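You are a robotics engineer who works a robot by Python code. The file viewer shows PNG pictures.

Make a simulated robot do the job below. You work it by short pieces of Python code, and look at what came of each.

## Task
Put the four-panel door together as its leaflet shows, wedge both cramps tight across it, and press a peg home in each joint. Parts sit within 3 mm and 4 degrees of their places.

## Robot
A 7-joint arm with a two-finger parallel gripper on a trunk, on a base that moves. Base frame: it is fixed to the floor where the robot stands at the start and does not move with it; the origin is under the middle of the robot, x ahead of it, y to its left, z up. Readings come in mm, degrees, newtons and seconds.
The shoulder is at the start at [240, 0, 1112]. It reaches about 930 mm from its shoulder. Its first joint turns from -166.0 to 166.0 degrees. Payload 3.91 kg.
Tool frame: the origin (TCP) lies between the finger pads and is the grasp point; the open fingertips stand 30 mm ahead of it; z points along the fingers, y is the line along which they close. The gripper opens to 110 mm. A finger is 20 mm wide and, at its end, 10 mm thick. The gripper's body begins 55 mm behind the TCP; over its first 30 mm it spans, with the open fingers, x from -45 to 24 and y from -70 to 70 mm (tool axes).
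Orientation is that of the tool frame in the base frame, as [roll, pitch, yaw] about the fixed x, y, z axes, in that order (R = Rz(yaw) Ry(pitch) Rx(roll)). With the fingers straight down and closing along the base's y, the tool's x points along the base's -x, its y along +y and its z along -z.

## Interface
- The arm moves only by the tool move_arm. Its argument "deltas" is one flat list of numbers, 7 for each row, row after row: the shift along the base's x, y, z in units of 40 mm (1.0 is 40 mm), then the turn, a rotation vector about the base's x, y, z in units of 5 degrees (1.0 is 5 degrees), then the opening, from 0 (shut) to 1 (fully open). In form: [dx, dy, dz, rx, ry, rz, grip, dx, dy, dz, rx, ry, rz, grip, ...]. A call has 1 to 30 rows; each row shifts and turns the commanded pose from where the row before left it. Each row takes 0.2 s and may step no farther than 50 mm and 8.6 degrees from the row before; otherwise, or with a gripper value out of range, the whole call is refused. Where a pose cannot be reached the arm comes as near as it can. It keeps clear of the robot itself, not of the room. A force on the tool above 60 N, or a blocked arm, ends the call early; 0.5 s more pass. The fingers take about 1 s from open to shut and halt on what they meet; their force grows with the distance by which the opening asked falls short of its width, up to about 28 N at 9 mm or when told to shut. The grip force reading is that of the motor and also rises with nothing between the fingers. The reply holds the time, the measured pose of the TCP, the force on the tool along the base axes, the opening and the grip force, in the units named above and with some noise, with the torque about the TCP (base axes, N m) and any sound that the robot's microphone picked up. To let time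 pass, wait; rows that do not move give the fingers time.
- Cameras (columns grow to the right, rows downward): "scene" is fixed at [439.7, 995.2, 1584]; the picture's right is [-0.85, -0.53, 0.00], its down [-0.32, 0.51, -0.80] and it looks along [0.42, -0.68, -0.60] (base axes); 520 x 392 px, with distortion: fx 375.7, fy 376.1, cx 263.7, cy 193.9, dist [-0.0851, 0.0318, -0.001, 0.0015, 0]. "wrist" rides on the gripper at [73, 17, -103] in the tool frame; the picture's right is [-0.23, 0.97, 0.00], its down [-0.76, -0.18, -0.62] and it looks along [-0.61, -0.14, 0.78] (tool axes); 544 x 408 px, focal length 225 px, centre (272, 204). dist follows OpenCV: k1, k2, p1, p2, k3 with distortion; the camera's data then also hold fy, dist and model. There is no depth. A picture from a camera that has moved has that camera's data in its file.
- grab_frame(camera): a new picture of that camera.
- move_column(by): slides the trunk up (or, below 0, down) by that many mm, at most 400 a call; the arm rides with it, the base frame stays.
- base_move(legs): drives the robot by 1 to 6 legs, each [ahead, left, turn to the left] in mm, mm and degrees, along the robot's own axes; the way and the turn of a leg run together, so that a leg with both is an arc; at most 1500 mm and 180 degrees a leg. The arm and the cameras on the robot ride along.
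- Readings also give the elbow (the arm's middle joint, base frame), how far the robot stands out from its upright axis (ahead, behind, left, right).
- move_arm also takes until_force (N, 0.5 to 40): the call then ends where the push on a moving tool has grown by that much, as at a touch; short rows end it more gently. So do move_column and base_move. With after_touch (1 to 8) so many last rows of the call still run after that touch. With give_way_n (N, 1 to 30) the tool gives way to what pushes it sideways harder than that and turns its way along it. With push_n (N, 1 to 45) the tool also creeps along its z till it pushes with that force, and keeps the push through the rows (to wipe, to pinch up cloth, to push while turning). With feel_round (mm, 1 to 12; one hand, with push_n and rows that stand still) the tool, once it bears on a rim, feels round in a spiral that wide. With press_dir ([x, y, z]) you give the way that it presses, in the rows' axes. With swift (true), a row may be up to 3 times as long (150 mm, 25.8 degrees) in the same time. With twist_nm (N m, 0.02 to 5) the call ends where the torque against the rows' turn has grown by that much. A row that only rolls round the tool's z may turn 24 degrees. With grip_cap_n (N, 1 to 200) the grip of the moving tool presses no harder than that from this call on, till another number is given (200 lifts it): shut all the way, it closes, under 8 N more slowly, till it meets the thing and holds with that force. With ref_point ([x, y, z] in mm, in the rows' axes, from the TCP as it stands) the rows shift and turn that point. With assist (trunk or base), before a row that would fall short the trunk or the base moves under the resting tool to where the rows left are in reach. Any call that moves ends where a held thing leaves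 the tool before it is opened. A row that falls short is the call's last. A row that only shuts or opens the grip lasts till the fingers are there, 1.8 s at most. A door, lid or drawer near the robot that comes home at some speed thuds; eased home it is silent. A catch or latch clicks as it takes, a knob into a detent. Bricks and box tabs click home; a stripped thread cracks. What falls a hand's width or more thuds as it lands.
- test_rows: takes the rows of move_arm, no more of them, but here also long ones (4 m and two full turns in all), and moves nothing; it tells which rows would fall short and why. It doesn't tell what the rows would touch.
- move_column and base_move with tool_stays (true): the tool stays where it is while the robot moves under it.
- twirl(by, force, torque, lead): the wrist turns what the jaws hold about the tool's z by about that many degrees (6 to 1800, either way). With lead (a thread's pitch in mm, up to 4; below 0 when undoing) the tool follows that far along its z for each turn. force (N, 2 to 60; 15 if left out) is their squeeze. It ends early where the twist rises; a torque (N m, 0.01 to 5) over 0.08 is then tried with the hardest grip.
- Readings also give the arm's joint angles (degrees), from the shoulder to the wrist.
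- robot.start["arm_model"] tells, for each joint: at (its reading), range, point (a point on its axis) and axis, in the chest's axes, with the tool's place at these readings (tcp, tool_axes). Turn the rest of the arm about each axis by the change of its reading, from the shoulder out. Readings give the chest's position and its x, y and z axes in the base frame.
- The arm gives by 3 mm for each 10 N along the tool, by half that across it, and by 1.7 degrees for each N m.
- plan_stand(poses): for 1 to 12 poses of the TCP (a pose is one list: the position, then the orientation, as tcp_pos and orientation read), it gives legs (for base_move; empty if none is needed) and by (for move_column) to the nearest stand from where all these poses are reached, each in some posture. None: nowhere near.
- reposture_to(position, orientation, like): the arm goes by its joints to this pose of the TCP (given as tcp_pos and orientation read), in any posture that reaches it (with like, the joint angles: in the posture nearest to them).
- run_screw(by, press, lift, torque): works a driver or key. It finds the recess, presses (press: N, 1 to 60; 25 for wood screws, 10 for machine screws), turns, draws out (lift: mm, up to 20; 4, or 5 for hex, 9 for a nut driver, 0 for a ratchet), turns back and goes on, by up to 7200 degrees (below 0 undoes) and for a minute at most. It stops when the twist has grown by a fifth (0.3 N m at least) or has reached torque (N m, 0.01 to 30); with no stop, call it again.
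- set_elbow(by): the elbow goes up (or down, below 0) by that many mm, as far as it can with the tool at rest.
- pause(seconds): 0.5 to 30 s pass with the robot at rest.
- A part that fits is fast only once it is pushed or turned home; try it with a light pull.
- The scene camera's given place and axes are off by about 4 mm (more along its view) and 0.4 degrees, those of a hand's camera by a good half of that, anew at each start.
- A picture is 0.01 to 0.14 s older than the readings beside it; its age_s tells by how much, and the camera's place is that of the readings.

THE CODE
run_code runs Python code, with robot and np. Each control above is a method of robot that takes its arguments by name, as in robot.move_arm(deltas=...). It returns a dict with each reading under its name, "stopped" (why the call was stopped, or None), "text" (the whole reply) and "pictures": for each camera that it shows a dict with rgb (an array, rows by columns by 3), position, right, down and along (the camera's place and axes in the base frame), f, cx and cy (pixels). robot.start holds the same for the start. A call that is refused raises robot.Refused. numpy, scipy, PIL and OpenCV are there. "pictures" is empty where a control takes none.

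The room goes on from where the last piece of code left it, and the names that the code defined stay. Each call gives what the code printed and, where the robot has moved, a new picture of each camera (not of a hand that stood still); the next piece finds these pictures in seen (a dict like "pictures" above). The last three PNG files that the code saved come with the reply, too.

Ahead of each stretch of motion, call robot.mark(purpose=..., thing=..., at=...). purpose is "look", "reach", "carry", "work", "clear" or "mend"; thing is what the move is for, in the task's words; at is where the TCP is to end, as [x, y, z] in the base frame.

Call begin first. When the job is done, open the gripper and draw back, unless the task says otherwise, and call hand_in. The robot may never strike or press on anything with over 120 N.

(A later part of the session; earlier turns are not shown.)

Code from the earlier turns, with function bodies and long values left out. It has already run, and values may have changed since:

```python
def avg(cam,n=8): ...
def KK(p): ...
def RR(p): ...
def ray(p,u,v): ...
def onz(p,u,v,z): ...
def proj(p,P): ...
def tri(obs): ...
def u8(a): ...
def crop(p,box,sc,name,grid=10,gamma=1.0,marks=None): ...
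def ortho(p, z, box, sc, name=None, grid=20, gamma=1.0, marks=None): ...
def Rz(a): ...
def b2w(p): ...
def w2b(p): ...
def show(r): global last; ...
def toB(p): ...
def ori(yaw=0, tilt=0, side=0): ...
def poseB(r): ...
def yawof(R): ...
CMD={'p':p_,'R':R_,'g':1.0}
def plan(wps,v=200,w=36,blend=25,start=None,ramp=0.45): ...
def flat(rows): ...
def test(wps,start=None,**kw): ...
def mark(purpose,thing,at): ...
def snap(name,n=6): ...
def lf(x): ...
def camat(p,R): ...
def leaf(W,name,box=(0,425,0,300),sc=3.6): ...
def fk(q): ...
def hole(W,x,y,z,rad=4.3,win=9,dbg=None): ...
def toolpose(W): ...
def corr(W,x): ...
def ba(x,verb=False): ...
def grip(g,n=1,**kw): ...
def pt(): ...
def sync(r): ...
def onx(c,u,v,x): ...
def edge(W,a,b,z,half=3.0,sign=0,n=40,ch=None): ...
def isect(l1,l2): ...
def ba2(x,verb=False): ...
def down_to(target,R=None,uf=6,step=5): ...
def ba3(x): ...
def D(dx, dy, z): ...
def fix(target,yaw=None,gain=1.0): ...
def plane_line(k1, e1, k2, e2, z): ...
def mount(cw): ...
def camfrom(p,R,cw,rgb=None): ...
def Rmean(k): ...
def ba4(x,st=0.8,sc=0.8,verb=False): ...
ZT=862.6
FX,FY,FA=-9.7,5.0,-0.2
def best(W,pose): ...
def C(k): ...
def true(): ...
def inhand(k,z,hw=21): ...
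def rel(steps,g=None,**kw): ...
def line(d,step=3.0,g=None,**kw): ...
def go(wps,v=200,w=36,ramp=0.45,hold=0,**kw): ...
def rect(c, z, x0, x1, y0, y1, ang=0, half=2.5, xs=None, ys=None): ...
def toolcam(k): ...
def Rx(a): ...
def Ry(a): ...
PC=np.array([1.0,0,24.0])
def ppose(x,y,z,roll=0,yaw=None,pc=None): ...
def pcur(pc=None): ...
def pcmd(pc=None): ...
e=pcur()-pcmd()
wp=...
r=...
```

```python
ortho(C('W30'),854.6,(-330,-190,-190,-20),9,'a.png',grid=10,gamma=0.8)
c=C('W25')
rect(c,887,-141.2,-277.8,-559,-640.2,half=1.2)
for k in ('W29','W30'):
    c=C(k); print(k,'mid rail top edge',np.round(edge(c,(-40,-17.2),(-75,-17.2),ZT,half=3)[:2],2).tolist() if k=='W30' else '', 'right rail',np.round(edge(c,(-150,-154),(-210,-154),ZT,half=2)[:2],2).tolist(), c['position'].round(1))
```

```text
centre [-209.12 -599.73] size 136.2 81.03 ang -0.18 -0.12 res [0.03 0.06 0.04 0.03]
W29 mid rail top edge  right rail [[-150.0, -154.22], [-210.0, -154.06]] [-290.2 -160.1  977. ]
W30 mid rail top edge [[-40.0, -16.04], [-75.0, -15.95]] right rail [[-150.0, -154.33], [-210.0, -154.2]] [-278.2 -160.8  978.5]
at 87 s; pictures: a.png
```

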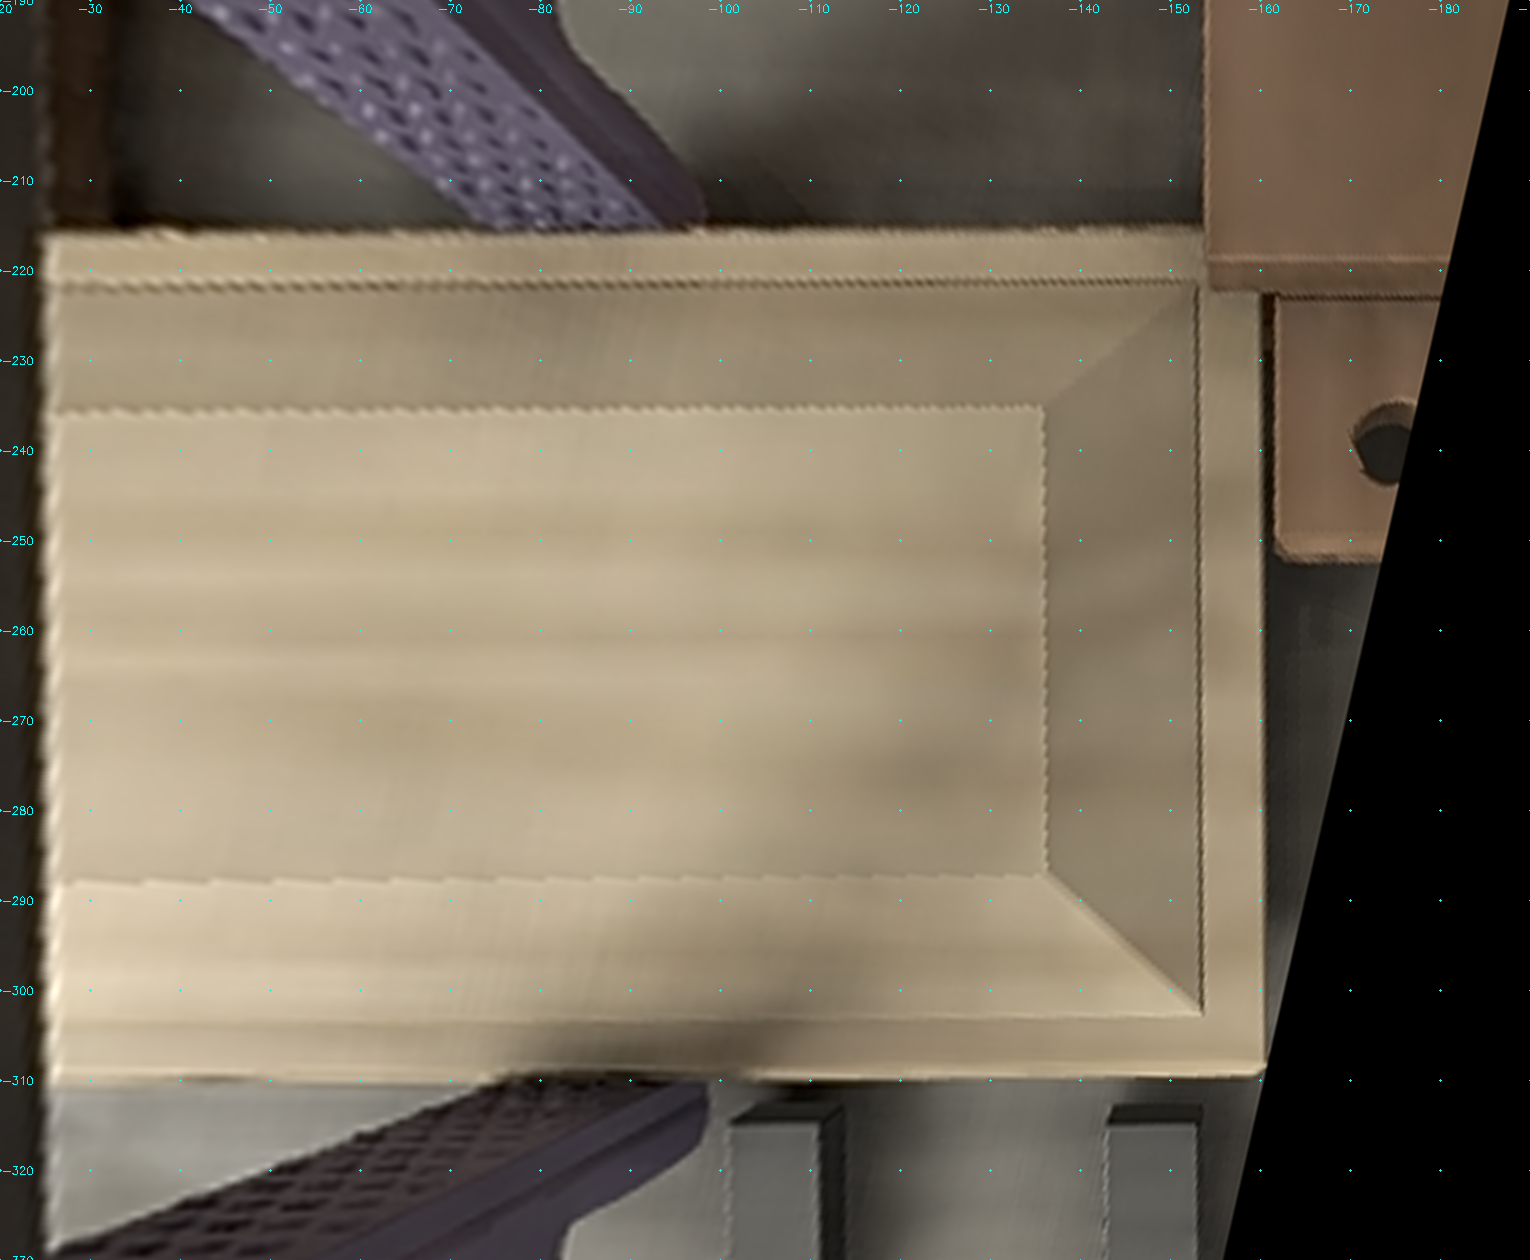

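```python
mark('work','first panel',[-95,-84.5,874])
r=rel([(-1.5,0,-0.5),(0,1.2,0),(0,1.2,0),(0,-1.3,0),(0,-1.3,0)]); pt()
W=snap('W31'); c=C('W31')
def gapR(c,xr,xp):
    a=edge(c,(xr[0],-154.2),(xr[1],-154.2),ZT,half=2); return a
ortho(c,854.6,(-270,-190,-190,-110),12,'a.png',grid=5,gamma=0.8)
print('mid',np.round(edge(c,(-40,-16),(-75,-16),ZT,half=3)[:2],2).tolist(),'right',np.round(edge(c,(-150,-154),(-210,-154),ZT,half=2)[:2],2).tolist())
```

```text
stop: None | tcpB [-262.4  -84.8  875.1] ori [179.6, 0.7, -78.2] | FB [ 0.2 -1.3 -2.2] T [-0.03, 0.05, -0.01] | grip 94.6 27.3 | q [-82.8, 87.4, 95.5, 135.4, 95.9, 88.7, 37.9]
   true [-262.66  -85.25  874.99] [89.82 -0.62  0.38] cmd [-263.65  -85.07  873.47] [89.8 -0.2  0. ]
mid [[-40.0, -16.42], [-75.0, -16.64]] right [[-150.0, -154.7], [-210.0, -154.89]]
at 89 s; pictures: scene, wrist, a.png
```

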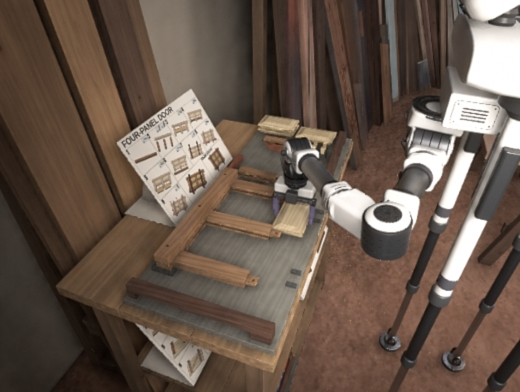

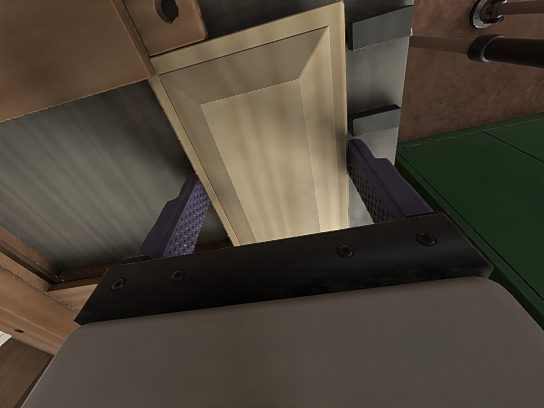

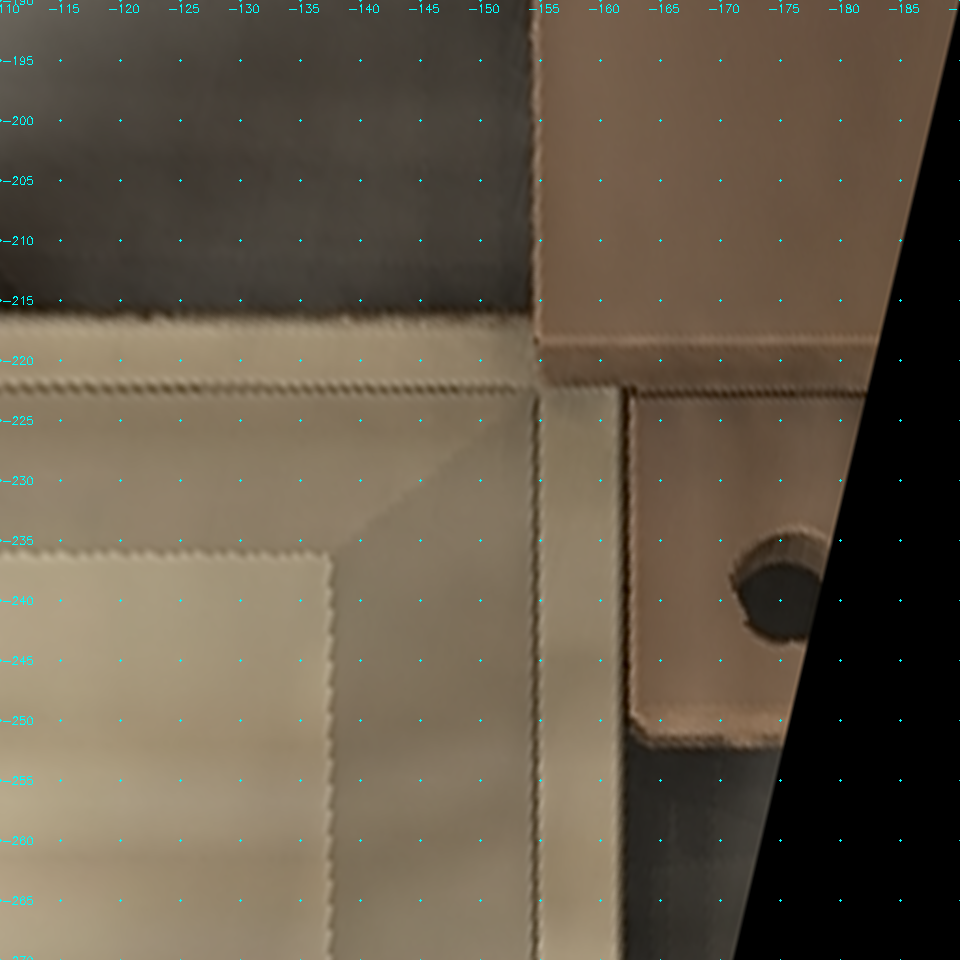

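```python
r=rel([(2,0.35,-0.6)]+[(4,0,0)]*5,until_force=7); pt()
if not r['stopped'] and np.linalg.norm(r['ft_force'])<6:
    p=pcur(); r=go([(CMD['p']+[-94.5-p[0],-85.5-p[1],0],None,None)],v=90,ramp=0.4); pt(); print(pcur())
W=snap('W32'); p=pcur(); ortho(C('W32'),854.6,(p[0]-80,p[0]+110,-220,20),6,'a.png',grid=10,gamma=0.8)
```

```text
stop: stopped in row 4: the force on the tool changed by as much as was asked; the commanded pose now lies on the row's line, as far along as the tool got | tcpB [-259.   -85.5  876.1] ori [179.7, 0.6, -78.1] | FB [-0.4  0.7 -0.5] T [-0.05, -0.02, 0.01] | grip 94.6 27.8 | q [-82.4, 87.5, 95.5, 134.9, 95.9, 88.5, 37.9]
   true [-259.25  -85.21  874.7 ] [89.88 -0.64  0.29] cmd [-259.25  -84.72  872.87] [89.8 -0.2  0. ]
at 90 s; pictures: scene, wrist, a.png
```

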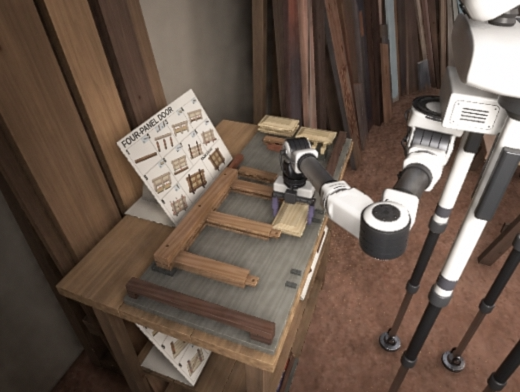

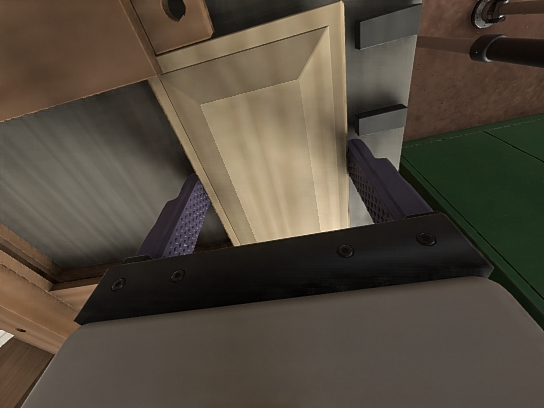

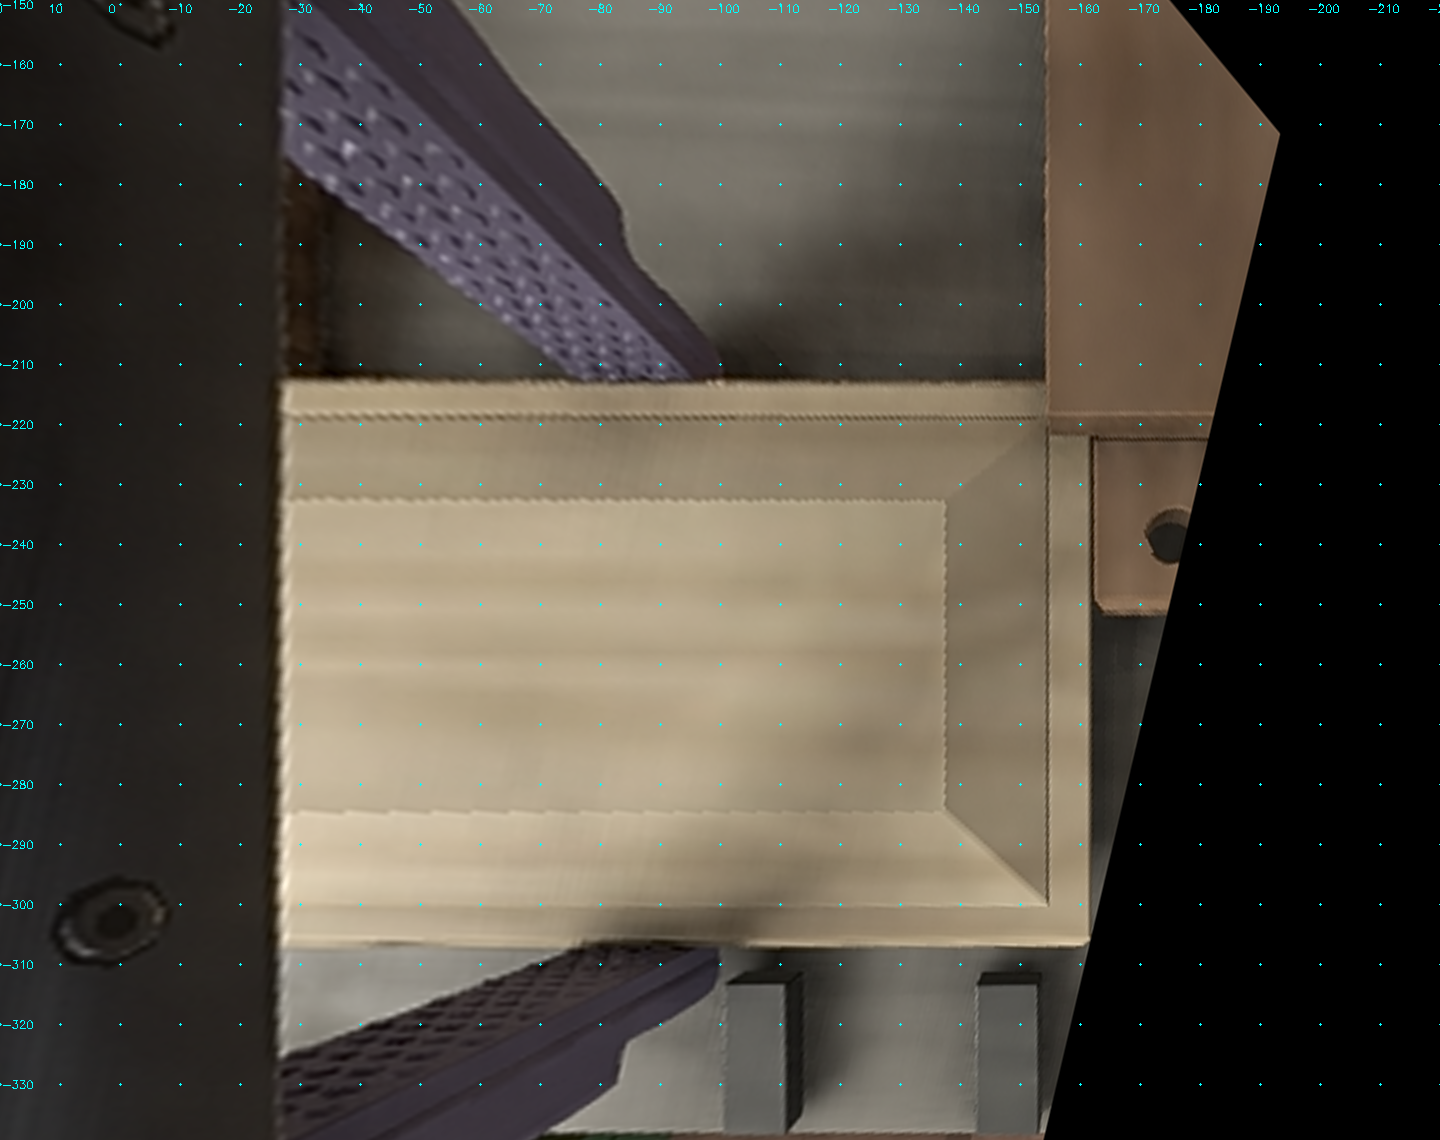

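```python
r=rel([(4,0.1,0)]*5,until_force=8); pt()
if not r['stopped'] and np.linalg.norm(r['ft_force'])<6:
    p=pcur(); r=go([(CMD['p']+[-94.5-p[0],-85.5-p[1],0],None,None)],v=90,ramp=0.4); pt(); print(pcur())
W=snap('W33'); p=pcur(); ortho(C('W33'),854.6,(p[0]-80,p[0]+110,-220,20),6,'a.png',grid=10,gamma=0.8)
```

```text
stop: None | tcpB [-239.2  -84.3  873.6] ori [179.7, 0.5, -78.0] | FB [-0.6 -1.3 -0.3] T [-0.13, -0.04, -0.03] | grip 94.6 27.1 | q [-79.9, 87.5, 95.2, 131.3, 95.5, 88.4, 39.0]
   true [-239.61  -83.95  874.17] [89.96 -0.58  0.32] cmd [-239.25  -84.22  872.87] [89.8 -0.2  0. ]
stop: None | tcpB [-93.6 -83.3 874.7] ori [-179.9, 0.5, -78.1] | FB [-0.5 -0.1 -3.6] T [0.03, 0.1, 0.0] | grip 94.6 28.0 | q [-61.8, 87.3, 93.0, 103.2, 93.7, 88.0, 49.0]
   rows 11
   true [-93.08 -83.32 874.61] [89.92 -0.45 -0.05] cmd [-94.01 -85.01 872.87] [89.8 -0.2  0. ]
[-93.06306852 -84.12815454 850.60018439]
at 94 s; pictures: scene, wrist, a.png
```

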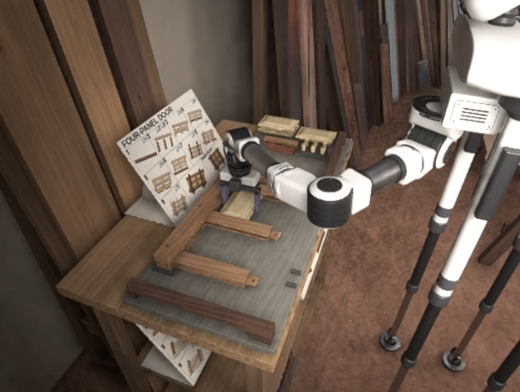

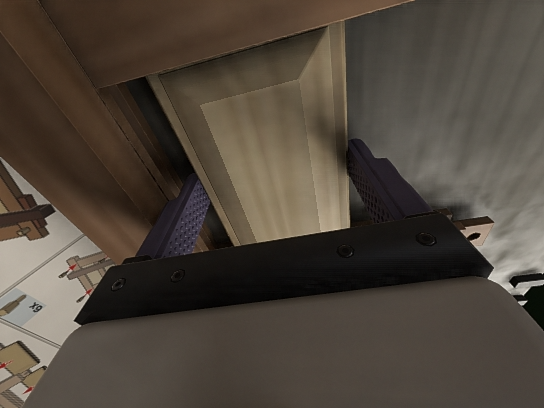

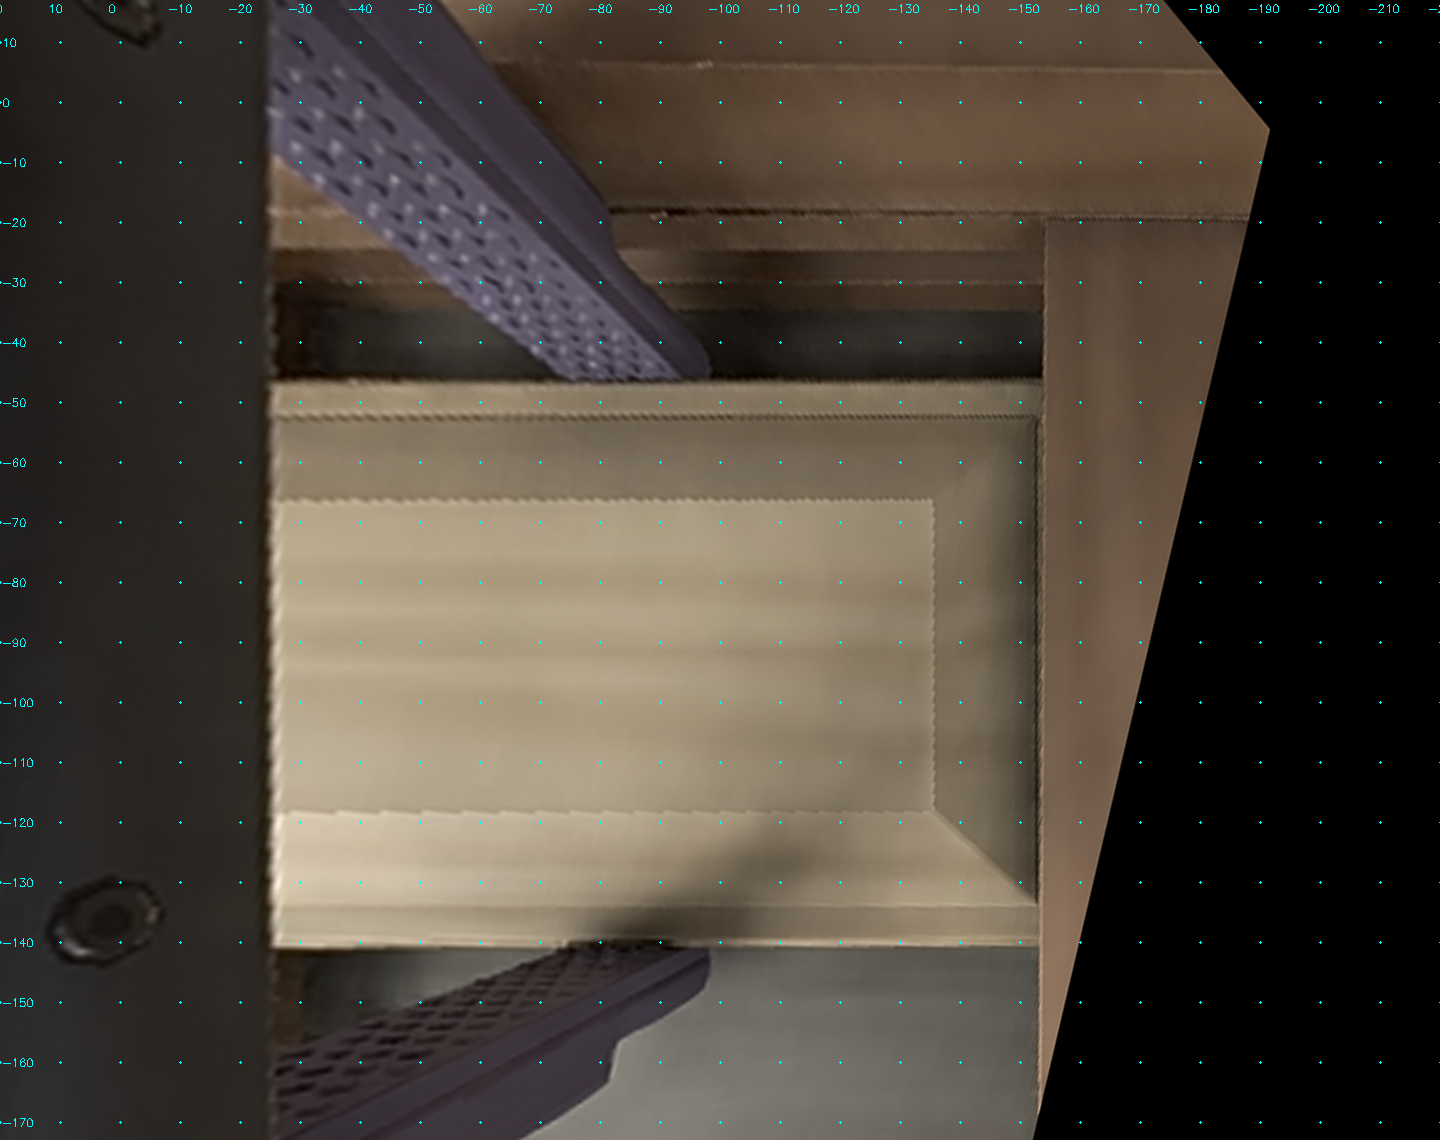

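```python
def push_home(near,y,w_rel,home,uf=8,yaw=None):
    # near: x' of the part's near edge now; home: where that edge should end
    r=grip(w_rel/110.2)
    R=ori(90+FA) if yaw is None else ori(yaw)
    p=CMD['p'].copy(); xb=near-10.2-5
    r=go([([p[0],p[1],899],None,None,110),([xb,y,901],R,0.03,110),([xb,y,873.0],None,0.03,70)],ramp=0.3); pt()
    if r['stopped']: return r
    p,_=true()
    r=rel([(4,0,np.clip(873-p[2],-2,2))]+[(4,0,0)]*int(np.ceil((home-10.2+1-p[0])/4)),until_force=uf); p,_=pt(); print('edge at',p[0]+10.2,'wanted',home)
    return r
mark('work','first panel',[-122.5,-85,873])
r=push_home(-140.6,-85.3,101,-112.5)
W=snap('W34'); ortho(C('W34'),854.6,(-180,10,-220,20),6,'a.png',grid=10,gamma=0.8)
```

```text
stop: None | tcpB [-93.4 -83.3 874.8] ori [-179.9, 0.5, -78.0] | FB [-0.2  0.9 -0.5] T [0.0, 0.05, 0.01] | grip 100.5 0.1 | q [-61.8, 87.3, 93.0, 103.2, 93.8, 88.0, 49.0]
stop: None | tcpB [-156.6  -85.   872.3] ori [-179.8, 0.5, -78.1] | FB [-0.5 -0.3 -0.5] T [0.0, 0.03, -0.02] | grip 3.7 0.0 | q [-69.5, 87.2, 93.7, 116.2, 94.6, 88.2, 43.7]
   rows 9
   true [-156.37  -85.91  873.21] [89.9  -0.44 -0.14] cmd [-155.8  -85.3  873. ] [89.8  0.   0. ]
stop: stopped in row 10: the force on the tool changed by as much as was asked; the commanded pose now lies on the row's line, as far along as the tool got | tcpB [-124.7  -85.   874.2] ori [179.6, 0.5, -78.0] | FB [-4.5  1.7  0.6] T [0.01, 0.1, 0.01] | grip 3.0 0.1 | q [-65.4, 87.4, 93.4, 109.6, 93.6, 88.3, 46.2]
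   true [-125.4   -84.89  874.02] [90.   -0.44  0.45] cmd [-125.4   -85.3   872.79] [89.8  0.   0. ]
edge at -115.19814372874188 wanted -112.5
at 99 s; pictures: scene, wrist, a.png
```

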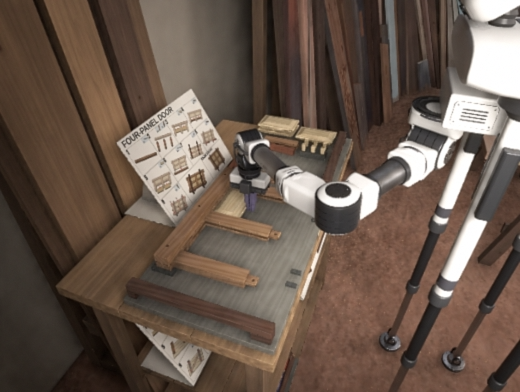

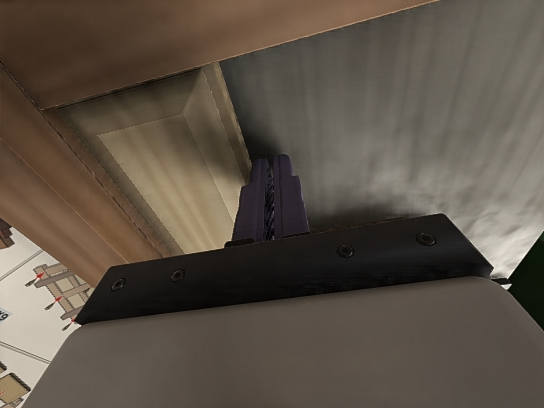

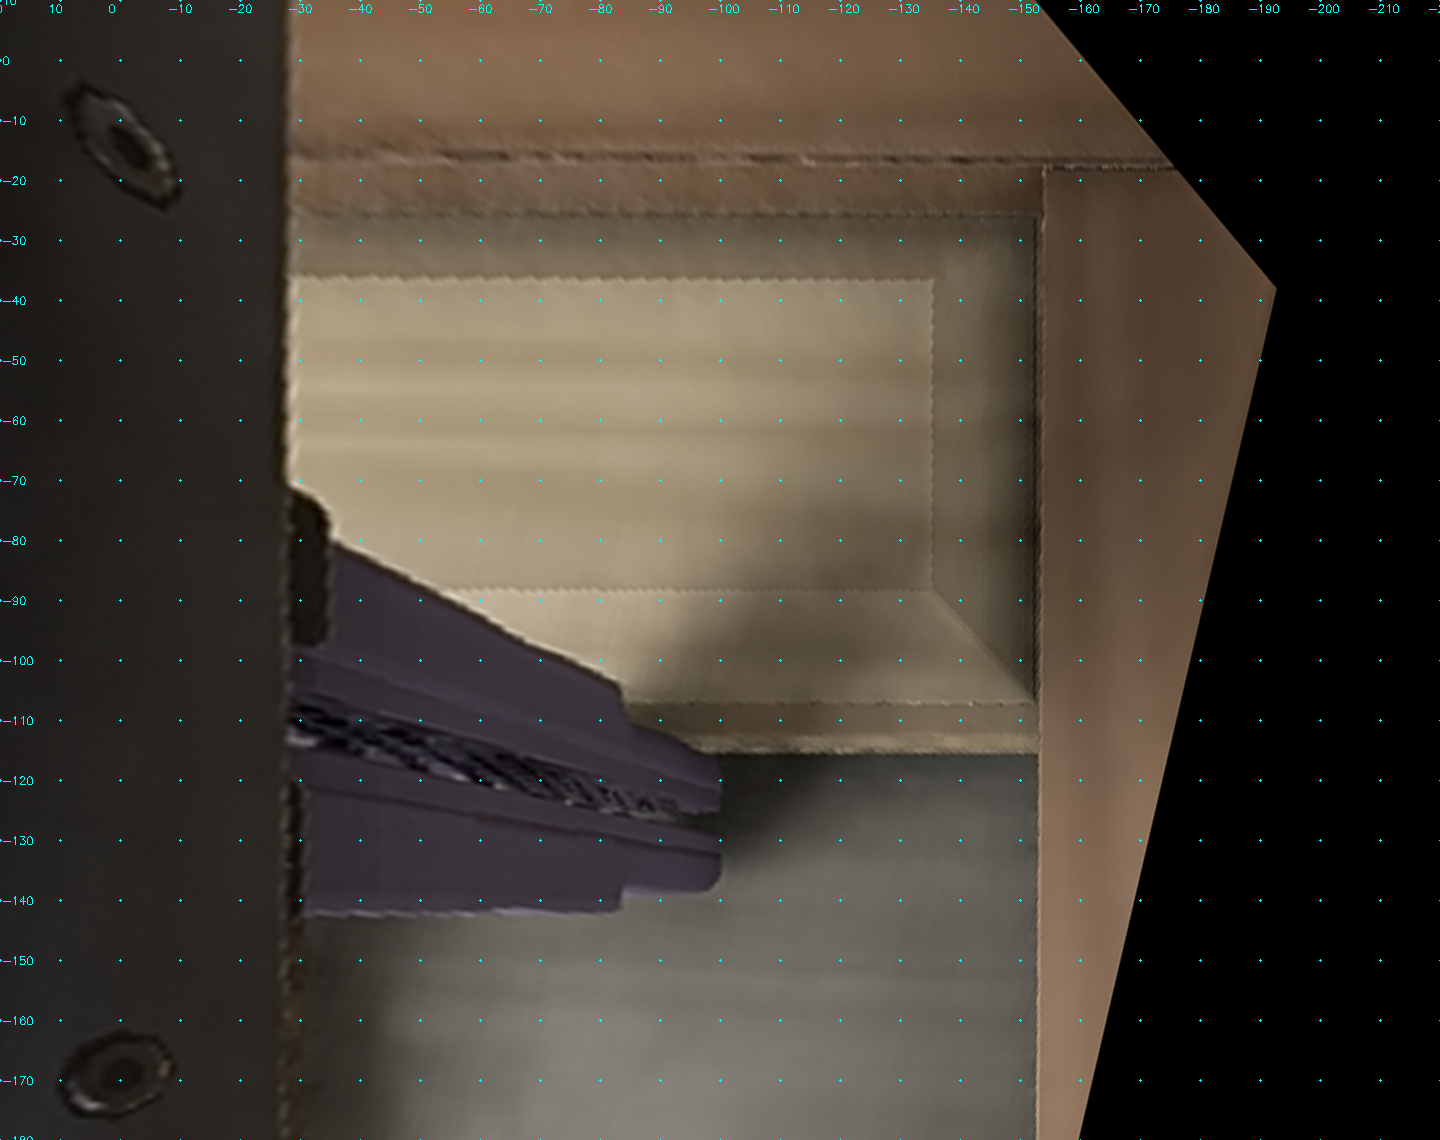

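```python
mark('reach','second panel',[-45.5,-609,905])
wp=[([-131,-86,885],None,0.05,90),([-130,-120,935],ori(100),0.25),([-60,-560,952],ori(178),1),([-45.5,-608,945],ori(180),1,150),([-45.5,-609,934],None,1,100)]
t=test(wp,v=230,w=40)
if 'every row' in t['text']:
    r=go(wp,v=230,w=40); pt()
    W=snap('W35'); ortho(C('W35'),886,(-160,60,-710,-510),6,'a.png',grid=10,gamma=0.9)
    ctr,u,v=rect(C('W35'),886,30,-121,-562.5,-656,half=2.5)
```

```text
17 rows: every row is in reach
stop: None | tcpB [ -44.8 -608.1  934. ] ori [-179.9, 0.3, 12.0] | FB [-0.6  0.9  0.7] T [-0.04, -0.01, -0.02] | grip 109.0 0.1 | q [16.9, 93.7, 93.0, 44.3, 85.1, 90.8, -60.7]
   rows 17
   true [ -45.55 -607.87  934.3 ] [-179.96   -0.29   -0.08] cmd [ -45.5 -609.   934. ] [180.   0.   0.]
centre [ -46.75 -608.82] size 150.05 92.58 ang -0.13 -0.09 res [0.03 0.05 0.06 0.04]
at 103 s; pictures: scene, wrist, a.png
```

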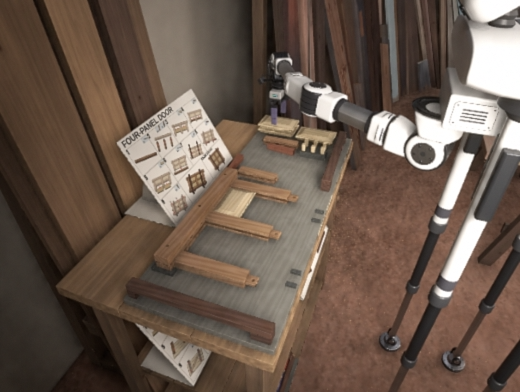

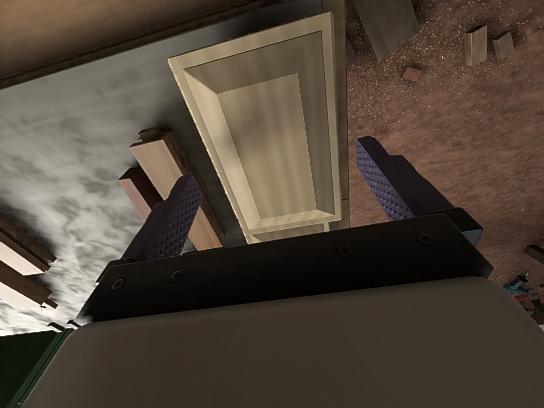

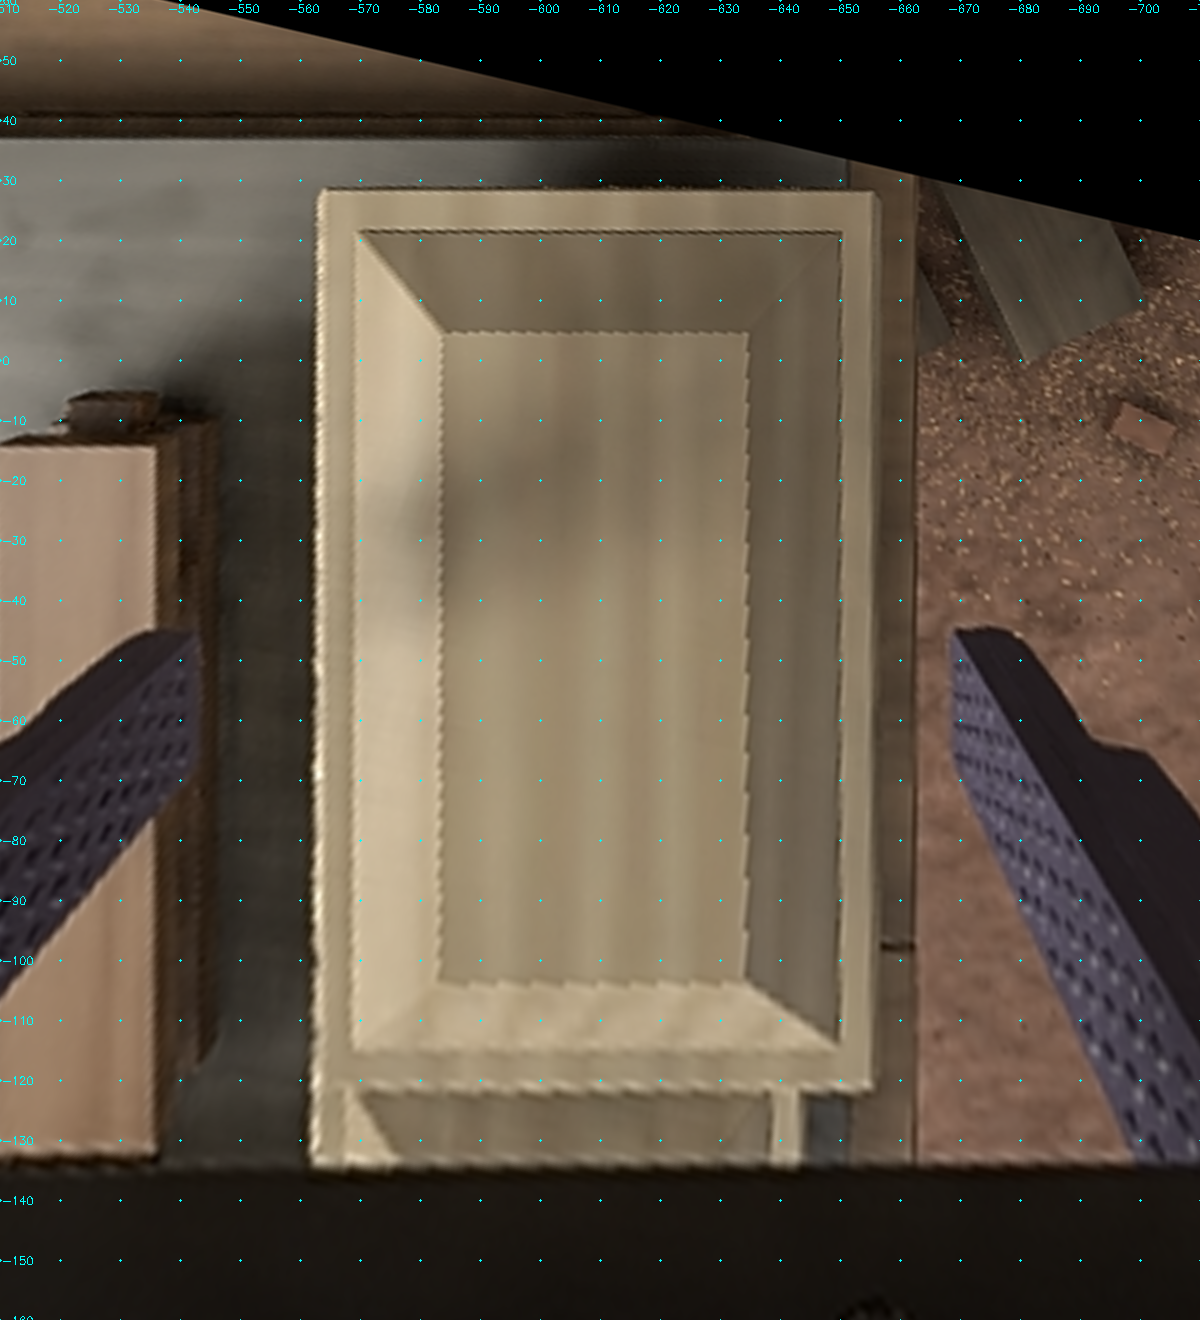

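```python
r=down_to([ctr[0],-609.2,905.5]); pt()
if not r['stopped']:
    r=grip(0.0); pg,Rg=pt(); W=snap('W36'); tc=toolcam('W36')
    def panel_inhand(k):
        tc=toolcam(k); z=20.2
        for it in range(3):
            a=edge(tc,(60,-40.5),(25,-40.5),z-1,half=1.5); b=edge(tc,(60,40.5),(25,40.5),z-1,half=1.5)
            wd=(b[0][1]+b[1][1]-a[0][1]-a[1][1])/2; z=z+(z-1-tc['position'][2])*(81.2/wd-1)
        e=edge(tc,(75.5,-40),(75.5,40),z,half=3.5)
        print('z',round(z,2),'w',round(wd,2),'end',np.round(e[:2],2).tolist(),'ctr y',round((b[0][1]+b[1][1]+a[0][1]+a[1][1])/4,2))
        return z,(e[0][0]+e[1][0])/2
    panel_inhand('W26'); z_,ex=panel_inhand('W36')
    PC=np.array([ex-75.5,0,24.0+pg[2]-906.2]); print(PC)
    mark('carry','second panel',[-274,95,875])
    pA,RA=ppose(-274,92.6,867,-3)
    wp=[([-47,-608,942],None,0,110),([-90,-530,952],ori(172),0),(pA+[10,-90,50],Rz(5)@RA,0),(pA+[0,-4,22],RA,0,170),(pA,None,0,90)]
    t=test(wp,v=230,w=38)
    if 'every row' in t['text']:
        r=go(wp,v=230,w=38); pt(); print(pcur()); W=snap('W37')
        ortho(C('W37'),854.6,(-350,-170,-40,200),6,'a.png',grid=10,gamma=0.8)
```

```text
d [ -1.2   -1.33 -28.8 ]
stop: None | tcpB [ -46.2 -609.1  907.9] ori [-179.9, 0.3, 12.0] | FB [-0.9  0.3  0. ] T [0.04, 0.02, 0.02] | grip 109.0 0.1 | q [17.0, 91.6, 93.8, 44.5, 85.9, 88.7, -60.9]
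   true [ -46.02 -609.84  907.71] [-179.88   -0.26   -0.08] cmd [ -46.7  -610.33  905.2 ] [180.   0.   0.]
stop: None | tcpB [ -46.2 -609.3  908. ] ori [-179.9, 0.3, 12.0] | FB [ 0.7 -0.1 -0.3] T [-0.03, 0.0, 0.0] | grip 94.3 28.2 | q [17.0, 91.6, 93.8, 44.4, 85.9, 88.7, -60.9]
   true [ -46.06 -610.02  907.81] [-179.88   -0.26   -0.07] cmd [ -46.7  -610.33  905.2 ] [180.   0.   0.]
z 19.82 w 81.2 end [[76.5, -40.0], [76.59, 40.0]] ctr y 0.25
z 21.71 w 81.2 end [[75.07, -40.0], [74.95, 40.0]] ctr y 0.47
[-0.49119848  0.         25.61127643]
22 rows: every row is in reach
stop: None | tcpB [-274.8   92.3  892.3] ori [-179.9, -2.6, -78.3] | FB [ 0.6 -0.2 -1.8] T [0.01, 0.01, 0.01] | grip 94.3 28.0 | q [-101.7, 83.9, 89.0, 120.5, 92.4, 93.0, 72.0]
   rows 22
   true [-274.6    92.81  892.26] [89.69  2.65 -0.08] cmd [-274.     93.45  892.6 ] [89.8   3.   -0.01]
[-274.56414021   92.1166145   866.64859723]
at 111 s; pictures: scene, wrist, a.png
```

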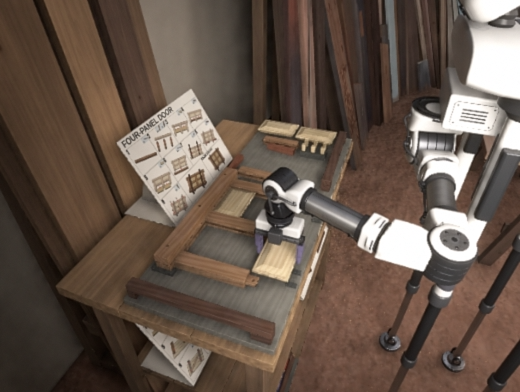

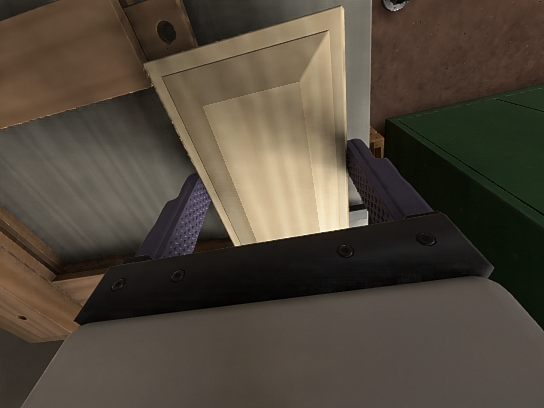

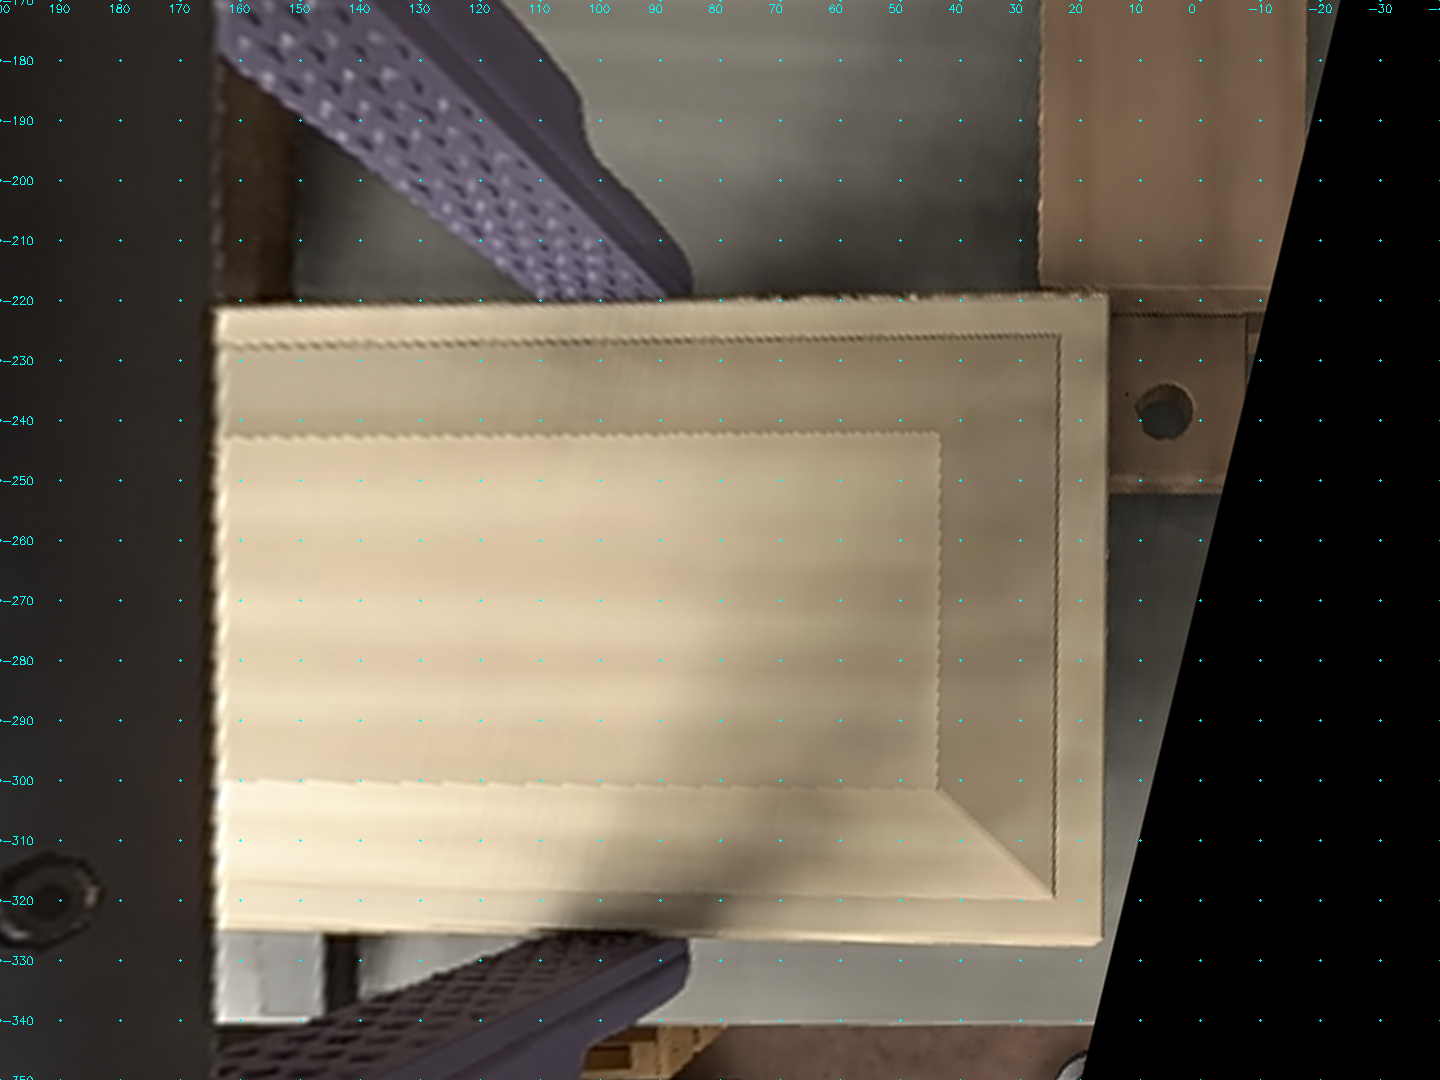

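```python
def enter_panel(yc,x=-274.3,yaw=None):
    e=pcur()-pcmd(); e[2]=0.5*e[2]; print('e',e.round(2))
    wp=[(*ppose(*(np.array([x,yc-2.8,856.0])-e),-3,yaw),0,22),(*ppose(*(np.array([x,yc+0.2,855.6])-e),-3,yaw),0,10),(*ppose(*(np.array([x,yc,852.0])-e),0.25,yaw),0,12)]
    r=go(wp,w=8,ramp=0.2,until_force=5); pt(); print(pcur())
    return r
r=enter_panel(95.9,yaw=90.05)
if not r['stopped']:
    r=line([0,0,-(pcur()[2]-847.5)],step=1.8,until_force=2.2); pt(); print(pcur())
W=snap('W38'); ortho(C('W38'),854.6,(-290,-190,-5,105),12,'a.png',grid=5,gamma=0.8)
```

```text
e [-0.56 -0.48 -0.18]
stop: None | tcpB [-272.9   96.1  879. ] ori [-179.8, 0.8, -77.8] | FB [-0.5 -0.8 -1.6] T [0.01, -0.04, -0.04] | grip 94.3 27.2 | q [-101.1, 84.2, 91.3, 121.2, 96.4, 92.0, 70.4]
   rows 8
   true [-273.21   96.18  879.2 ] [90.17 -0.78 -0.12] cmd [-273.74   95.78  877.78] [90.05 -0.25 -0.  ]
[-273.15751069   97.02301809  853.5962678 ]
stop: stopped in row 4: the force on the tool changed by as much as was asked; the commanded pose now lies on the row's line, as far along as the tool got | tcpB [-273.5   96.2  876.1] ori [-179.9, 0.7, -77.9] | FB [0.1 0.5 0.3] T [-0.09, 0.04, 0.01] | grip 94.3 27.5 | q [-101.3, 84.0, 91.6, 121.2, 96.6, 91.8, 70.5]
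   true [-274.13   96.19  876.34] [90.11 -0.56 -0.09] cmd [-273.74   95.78  876.34] [90.05 -0.25 -0.  ]
[-274.08839558   96.92786966  850.73253457]
at 114 s; pictures: scene, wrist, a.png
```

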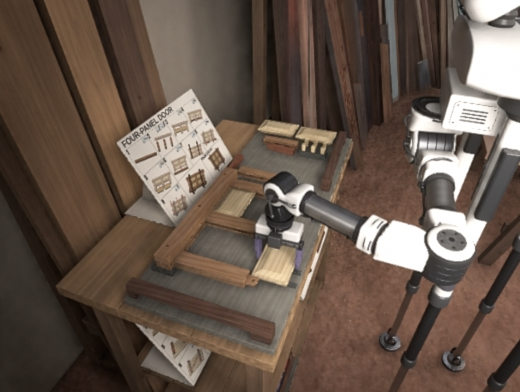

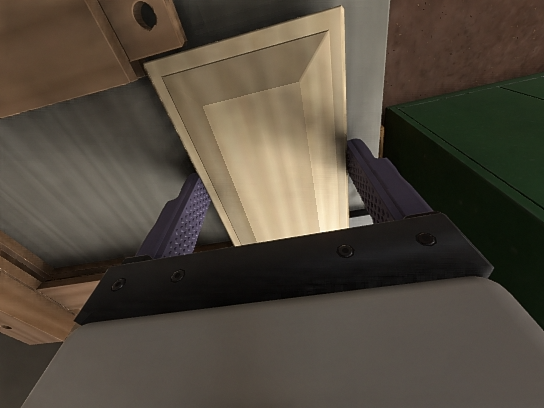

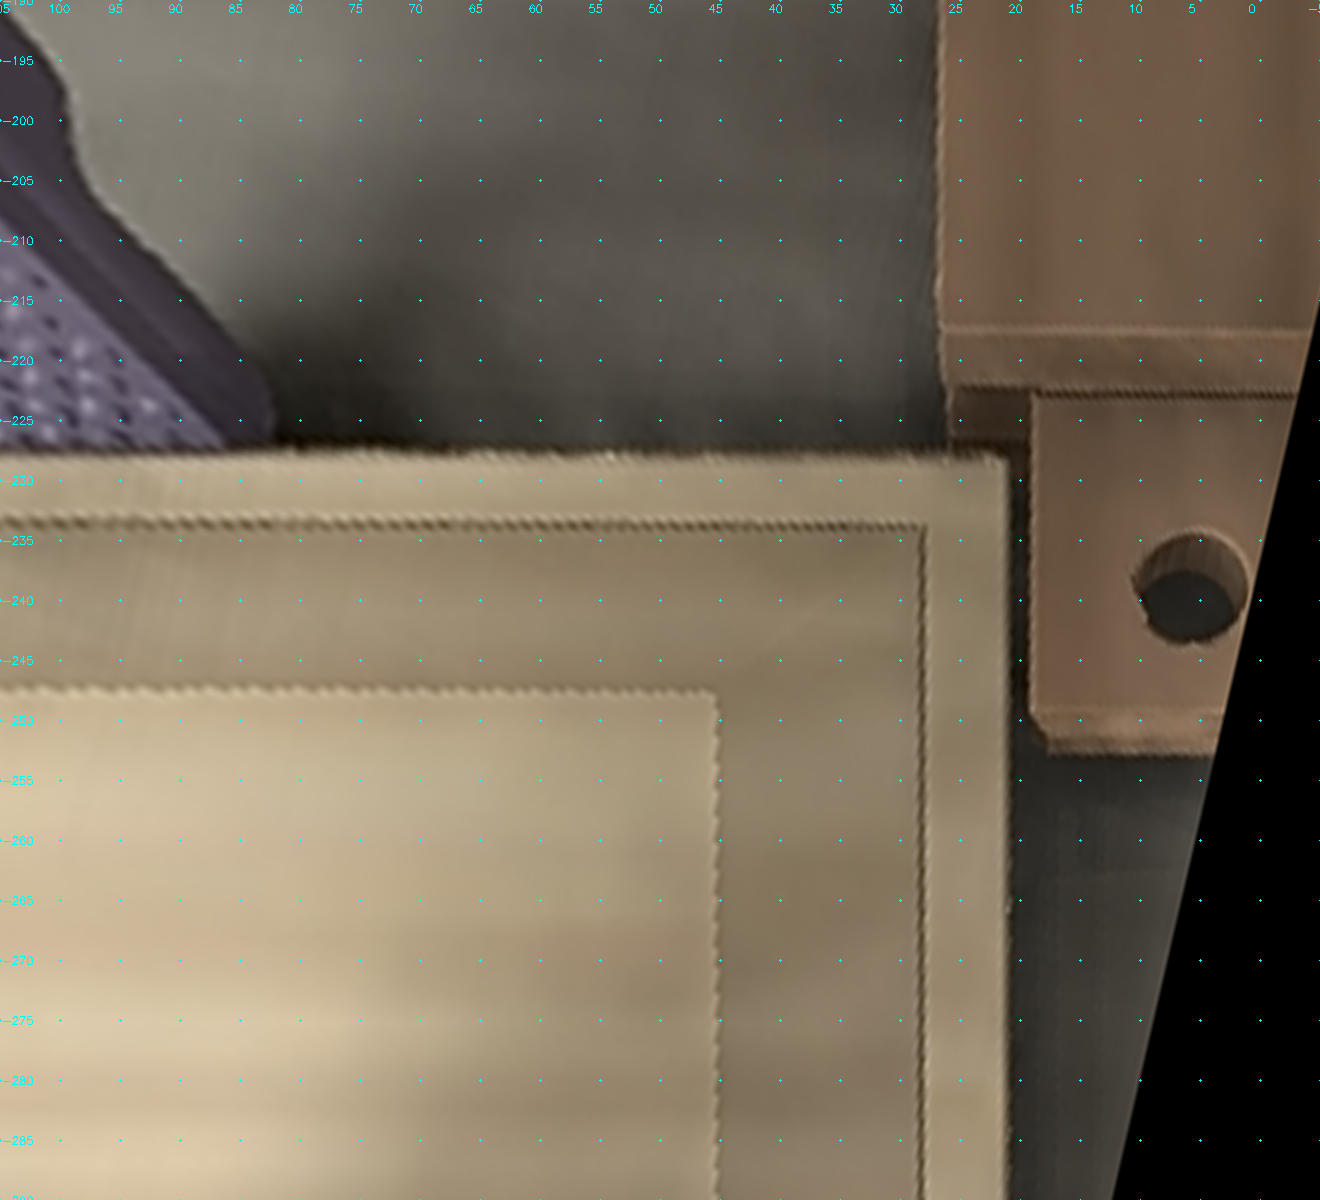

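```python
mark('work','second panel',[-95,94.5,876])
r=rel([(2,-0.9,0)]+[(4,0,0)]*6,until_force=9); pt()
if not r['stopped'] and np.linalg.norm(r['ft_force'])<6:
    p=pcur(); r=go([(CMD['p']+[-94.5-p[0],95.2-p[1],0],None,None)],v=90,ramp=0.4); pt(); print(pcur())
W=snap('W39'); p=pcur(); ortho(C('W39'),854.6,(p[0]-80,p[0]+110,-40,200),6,'a.png',grid=10,gamma=0.8)
```

```text
stop: None | tcpB [-247.5   95.   876.1] ori [-179.8, 0.5, -77.9] | FB [-0.3  0.6 -1.9] T [-0.01, -0.01, -0.01] | grip 94.3 28.5 | q [-96.8, 84.1, 91.4, 117.4, 96.4, 91.6, 69.9]
   true [-246.98   95.27  875.8 ] [90.16 -0.52 -0.1 ] cmd [-247.74   94.88  876.34] [90.05 -0.25 -0.  ]
stop: None | tcpB [-93.6  94.5 875.4] ori [-179.8, 0.5, -77.9] | FB [-0.4  0.3 -1.5] T [-0.07, -0.04, 0.01] | grip 94.3 27.5 | q [-73.0, 84.9, 89.4, 89.4, 95.7, 90.6, 74.0]
   rows 11
   true [-94.43  94.73 876.02] [90.1  -0.49 -0.09] cmd [-95.3   94.09 876.34] [90.05 -0.25 -0.  ]
[-94.38460835  95.4444421  850.41181295]
at 119 s; pictures: scene, wrist, a.png
```

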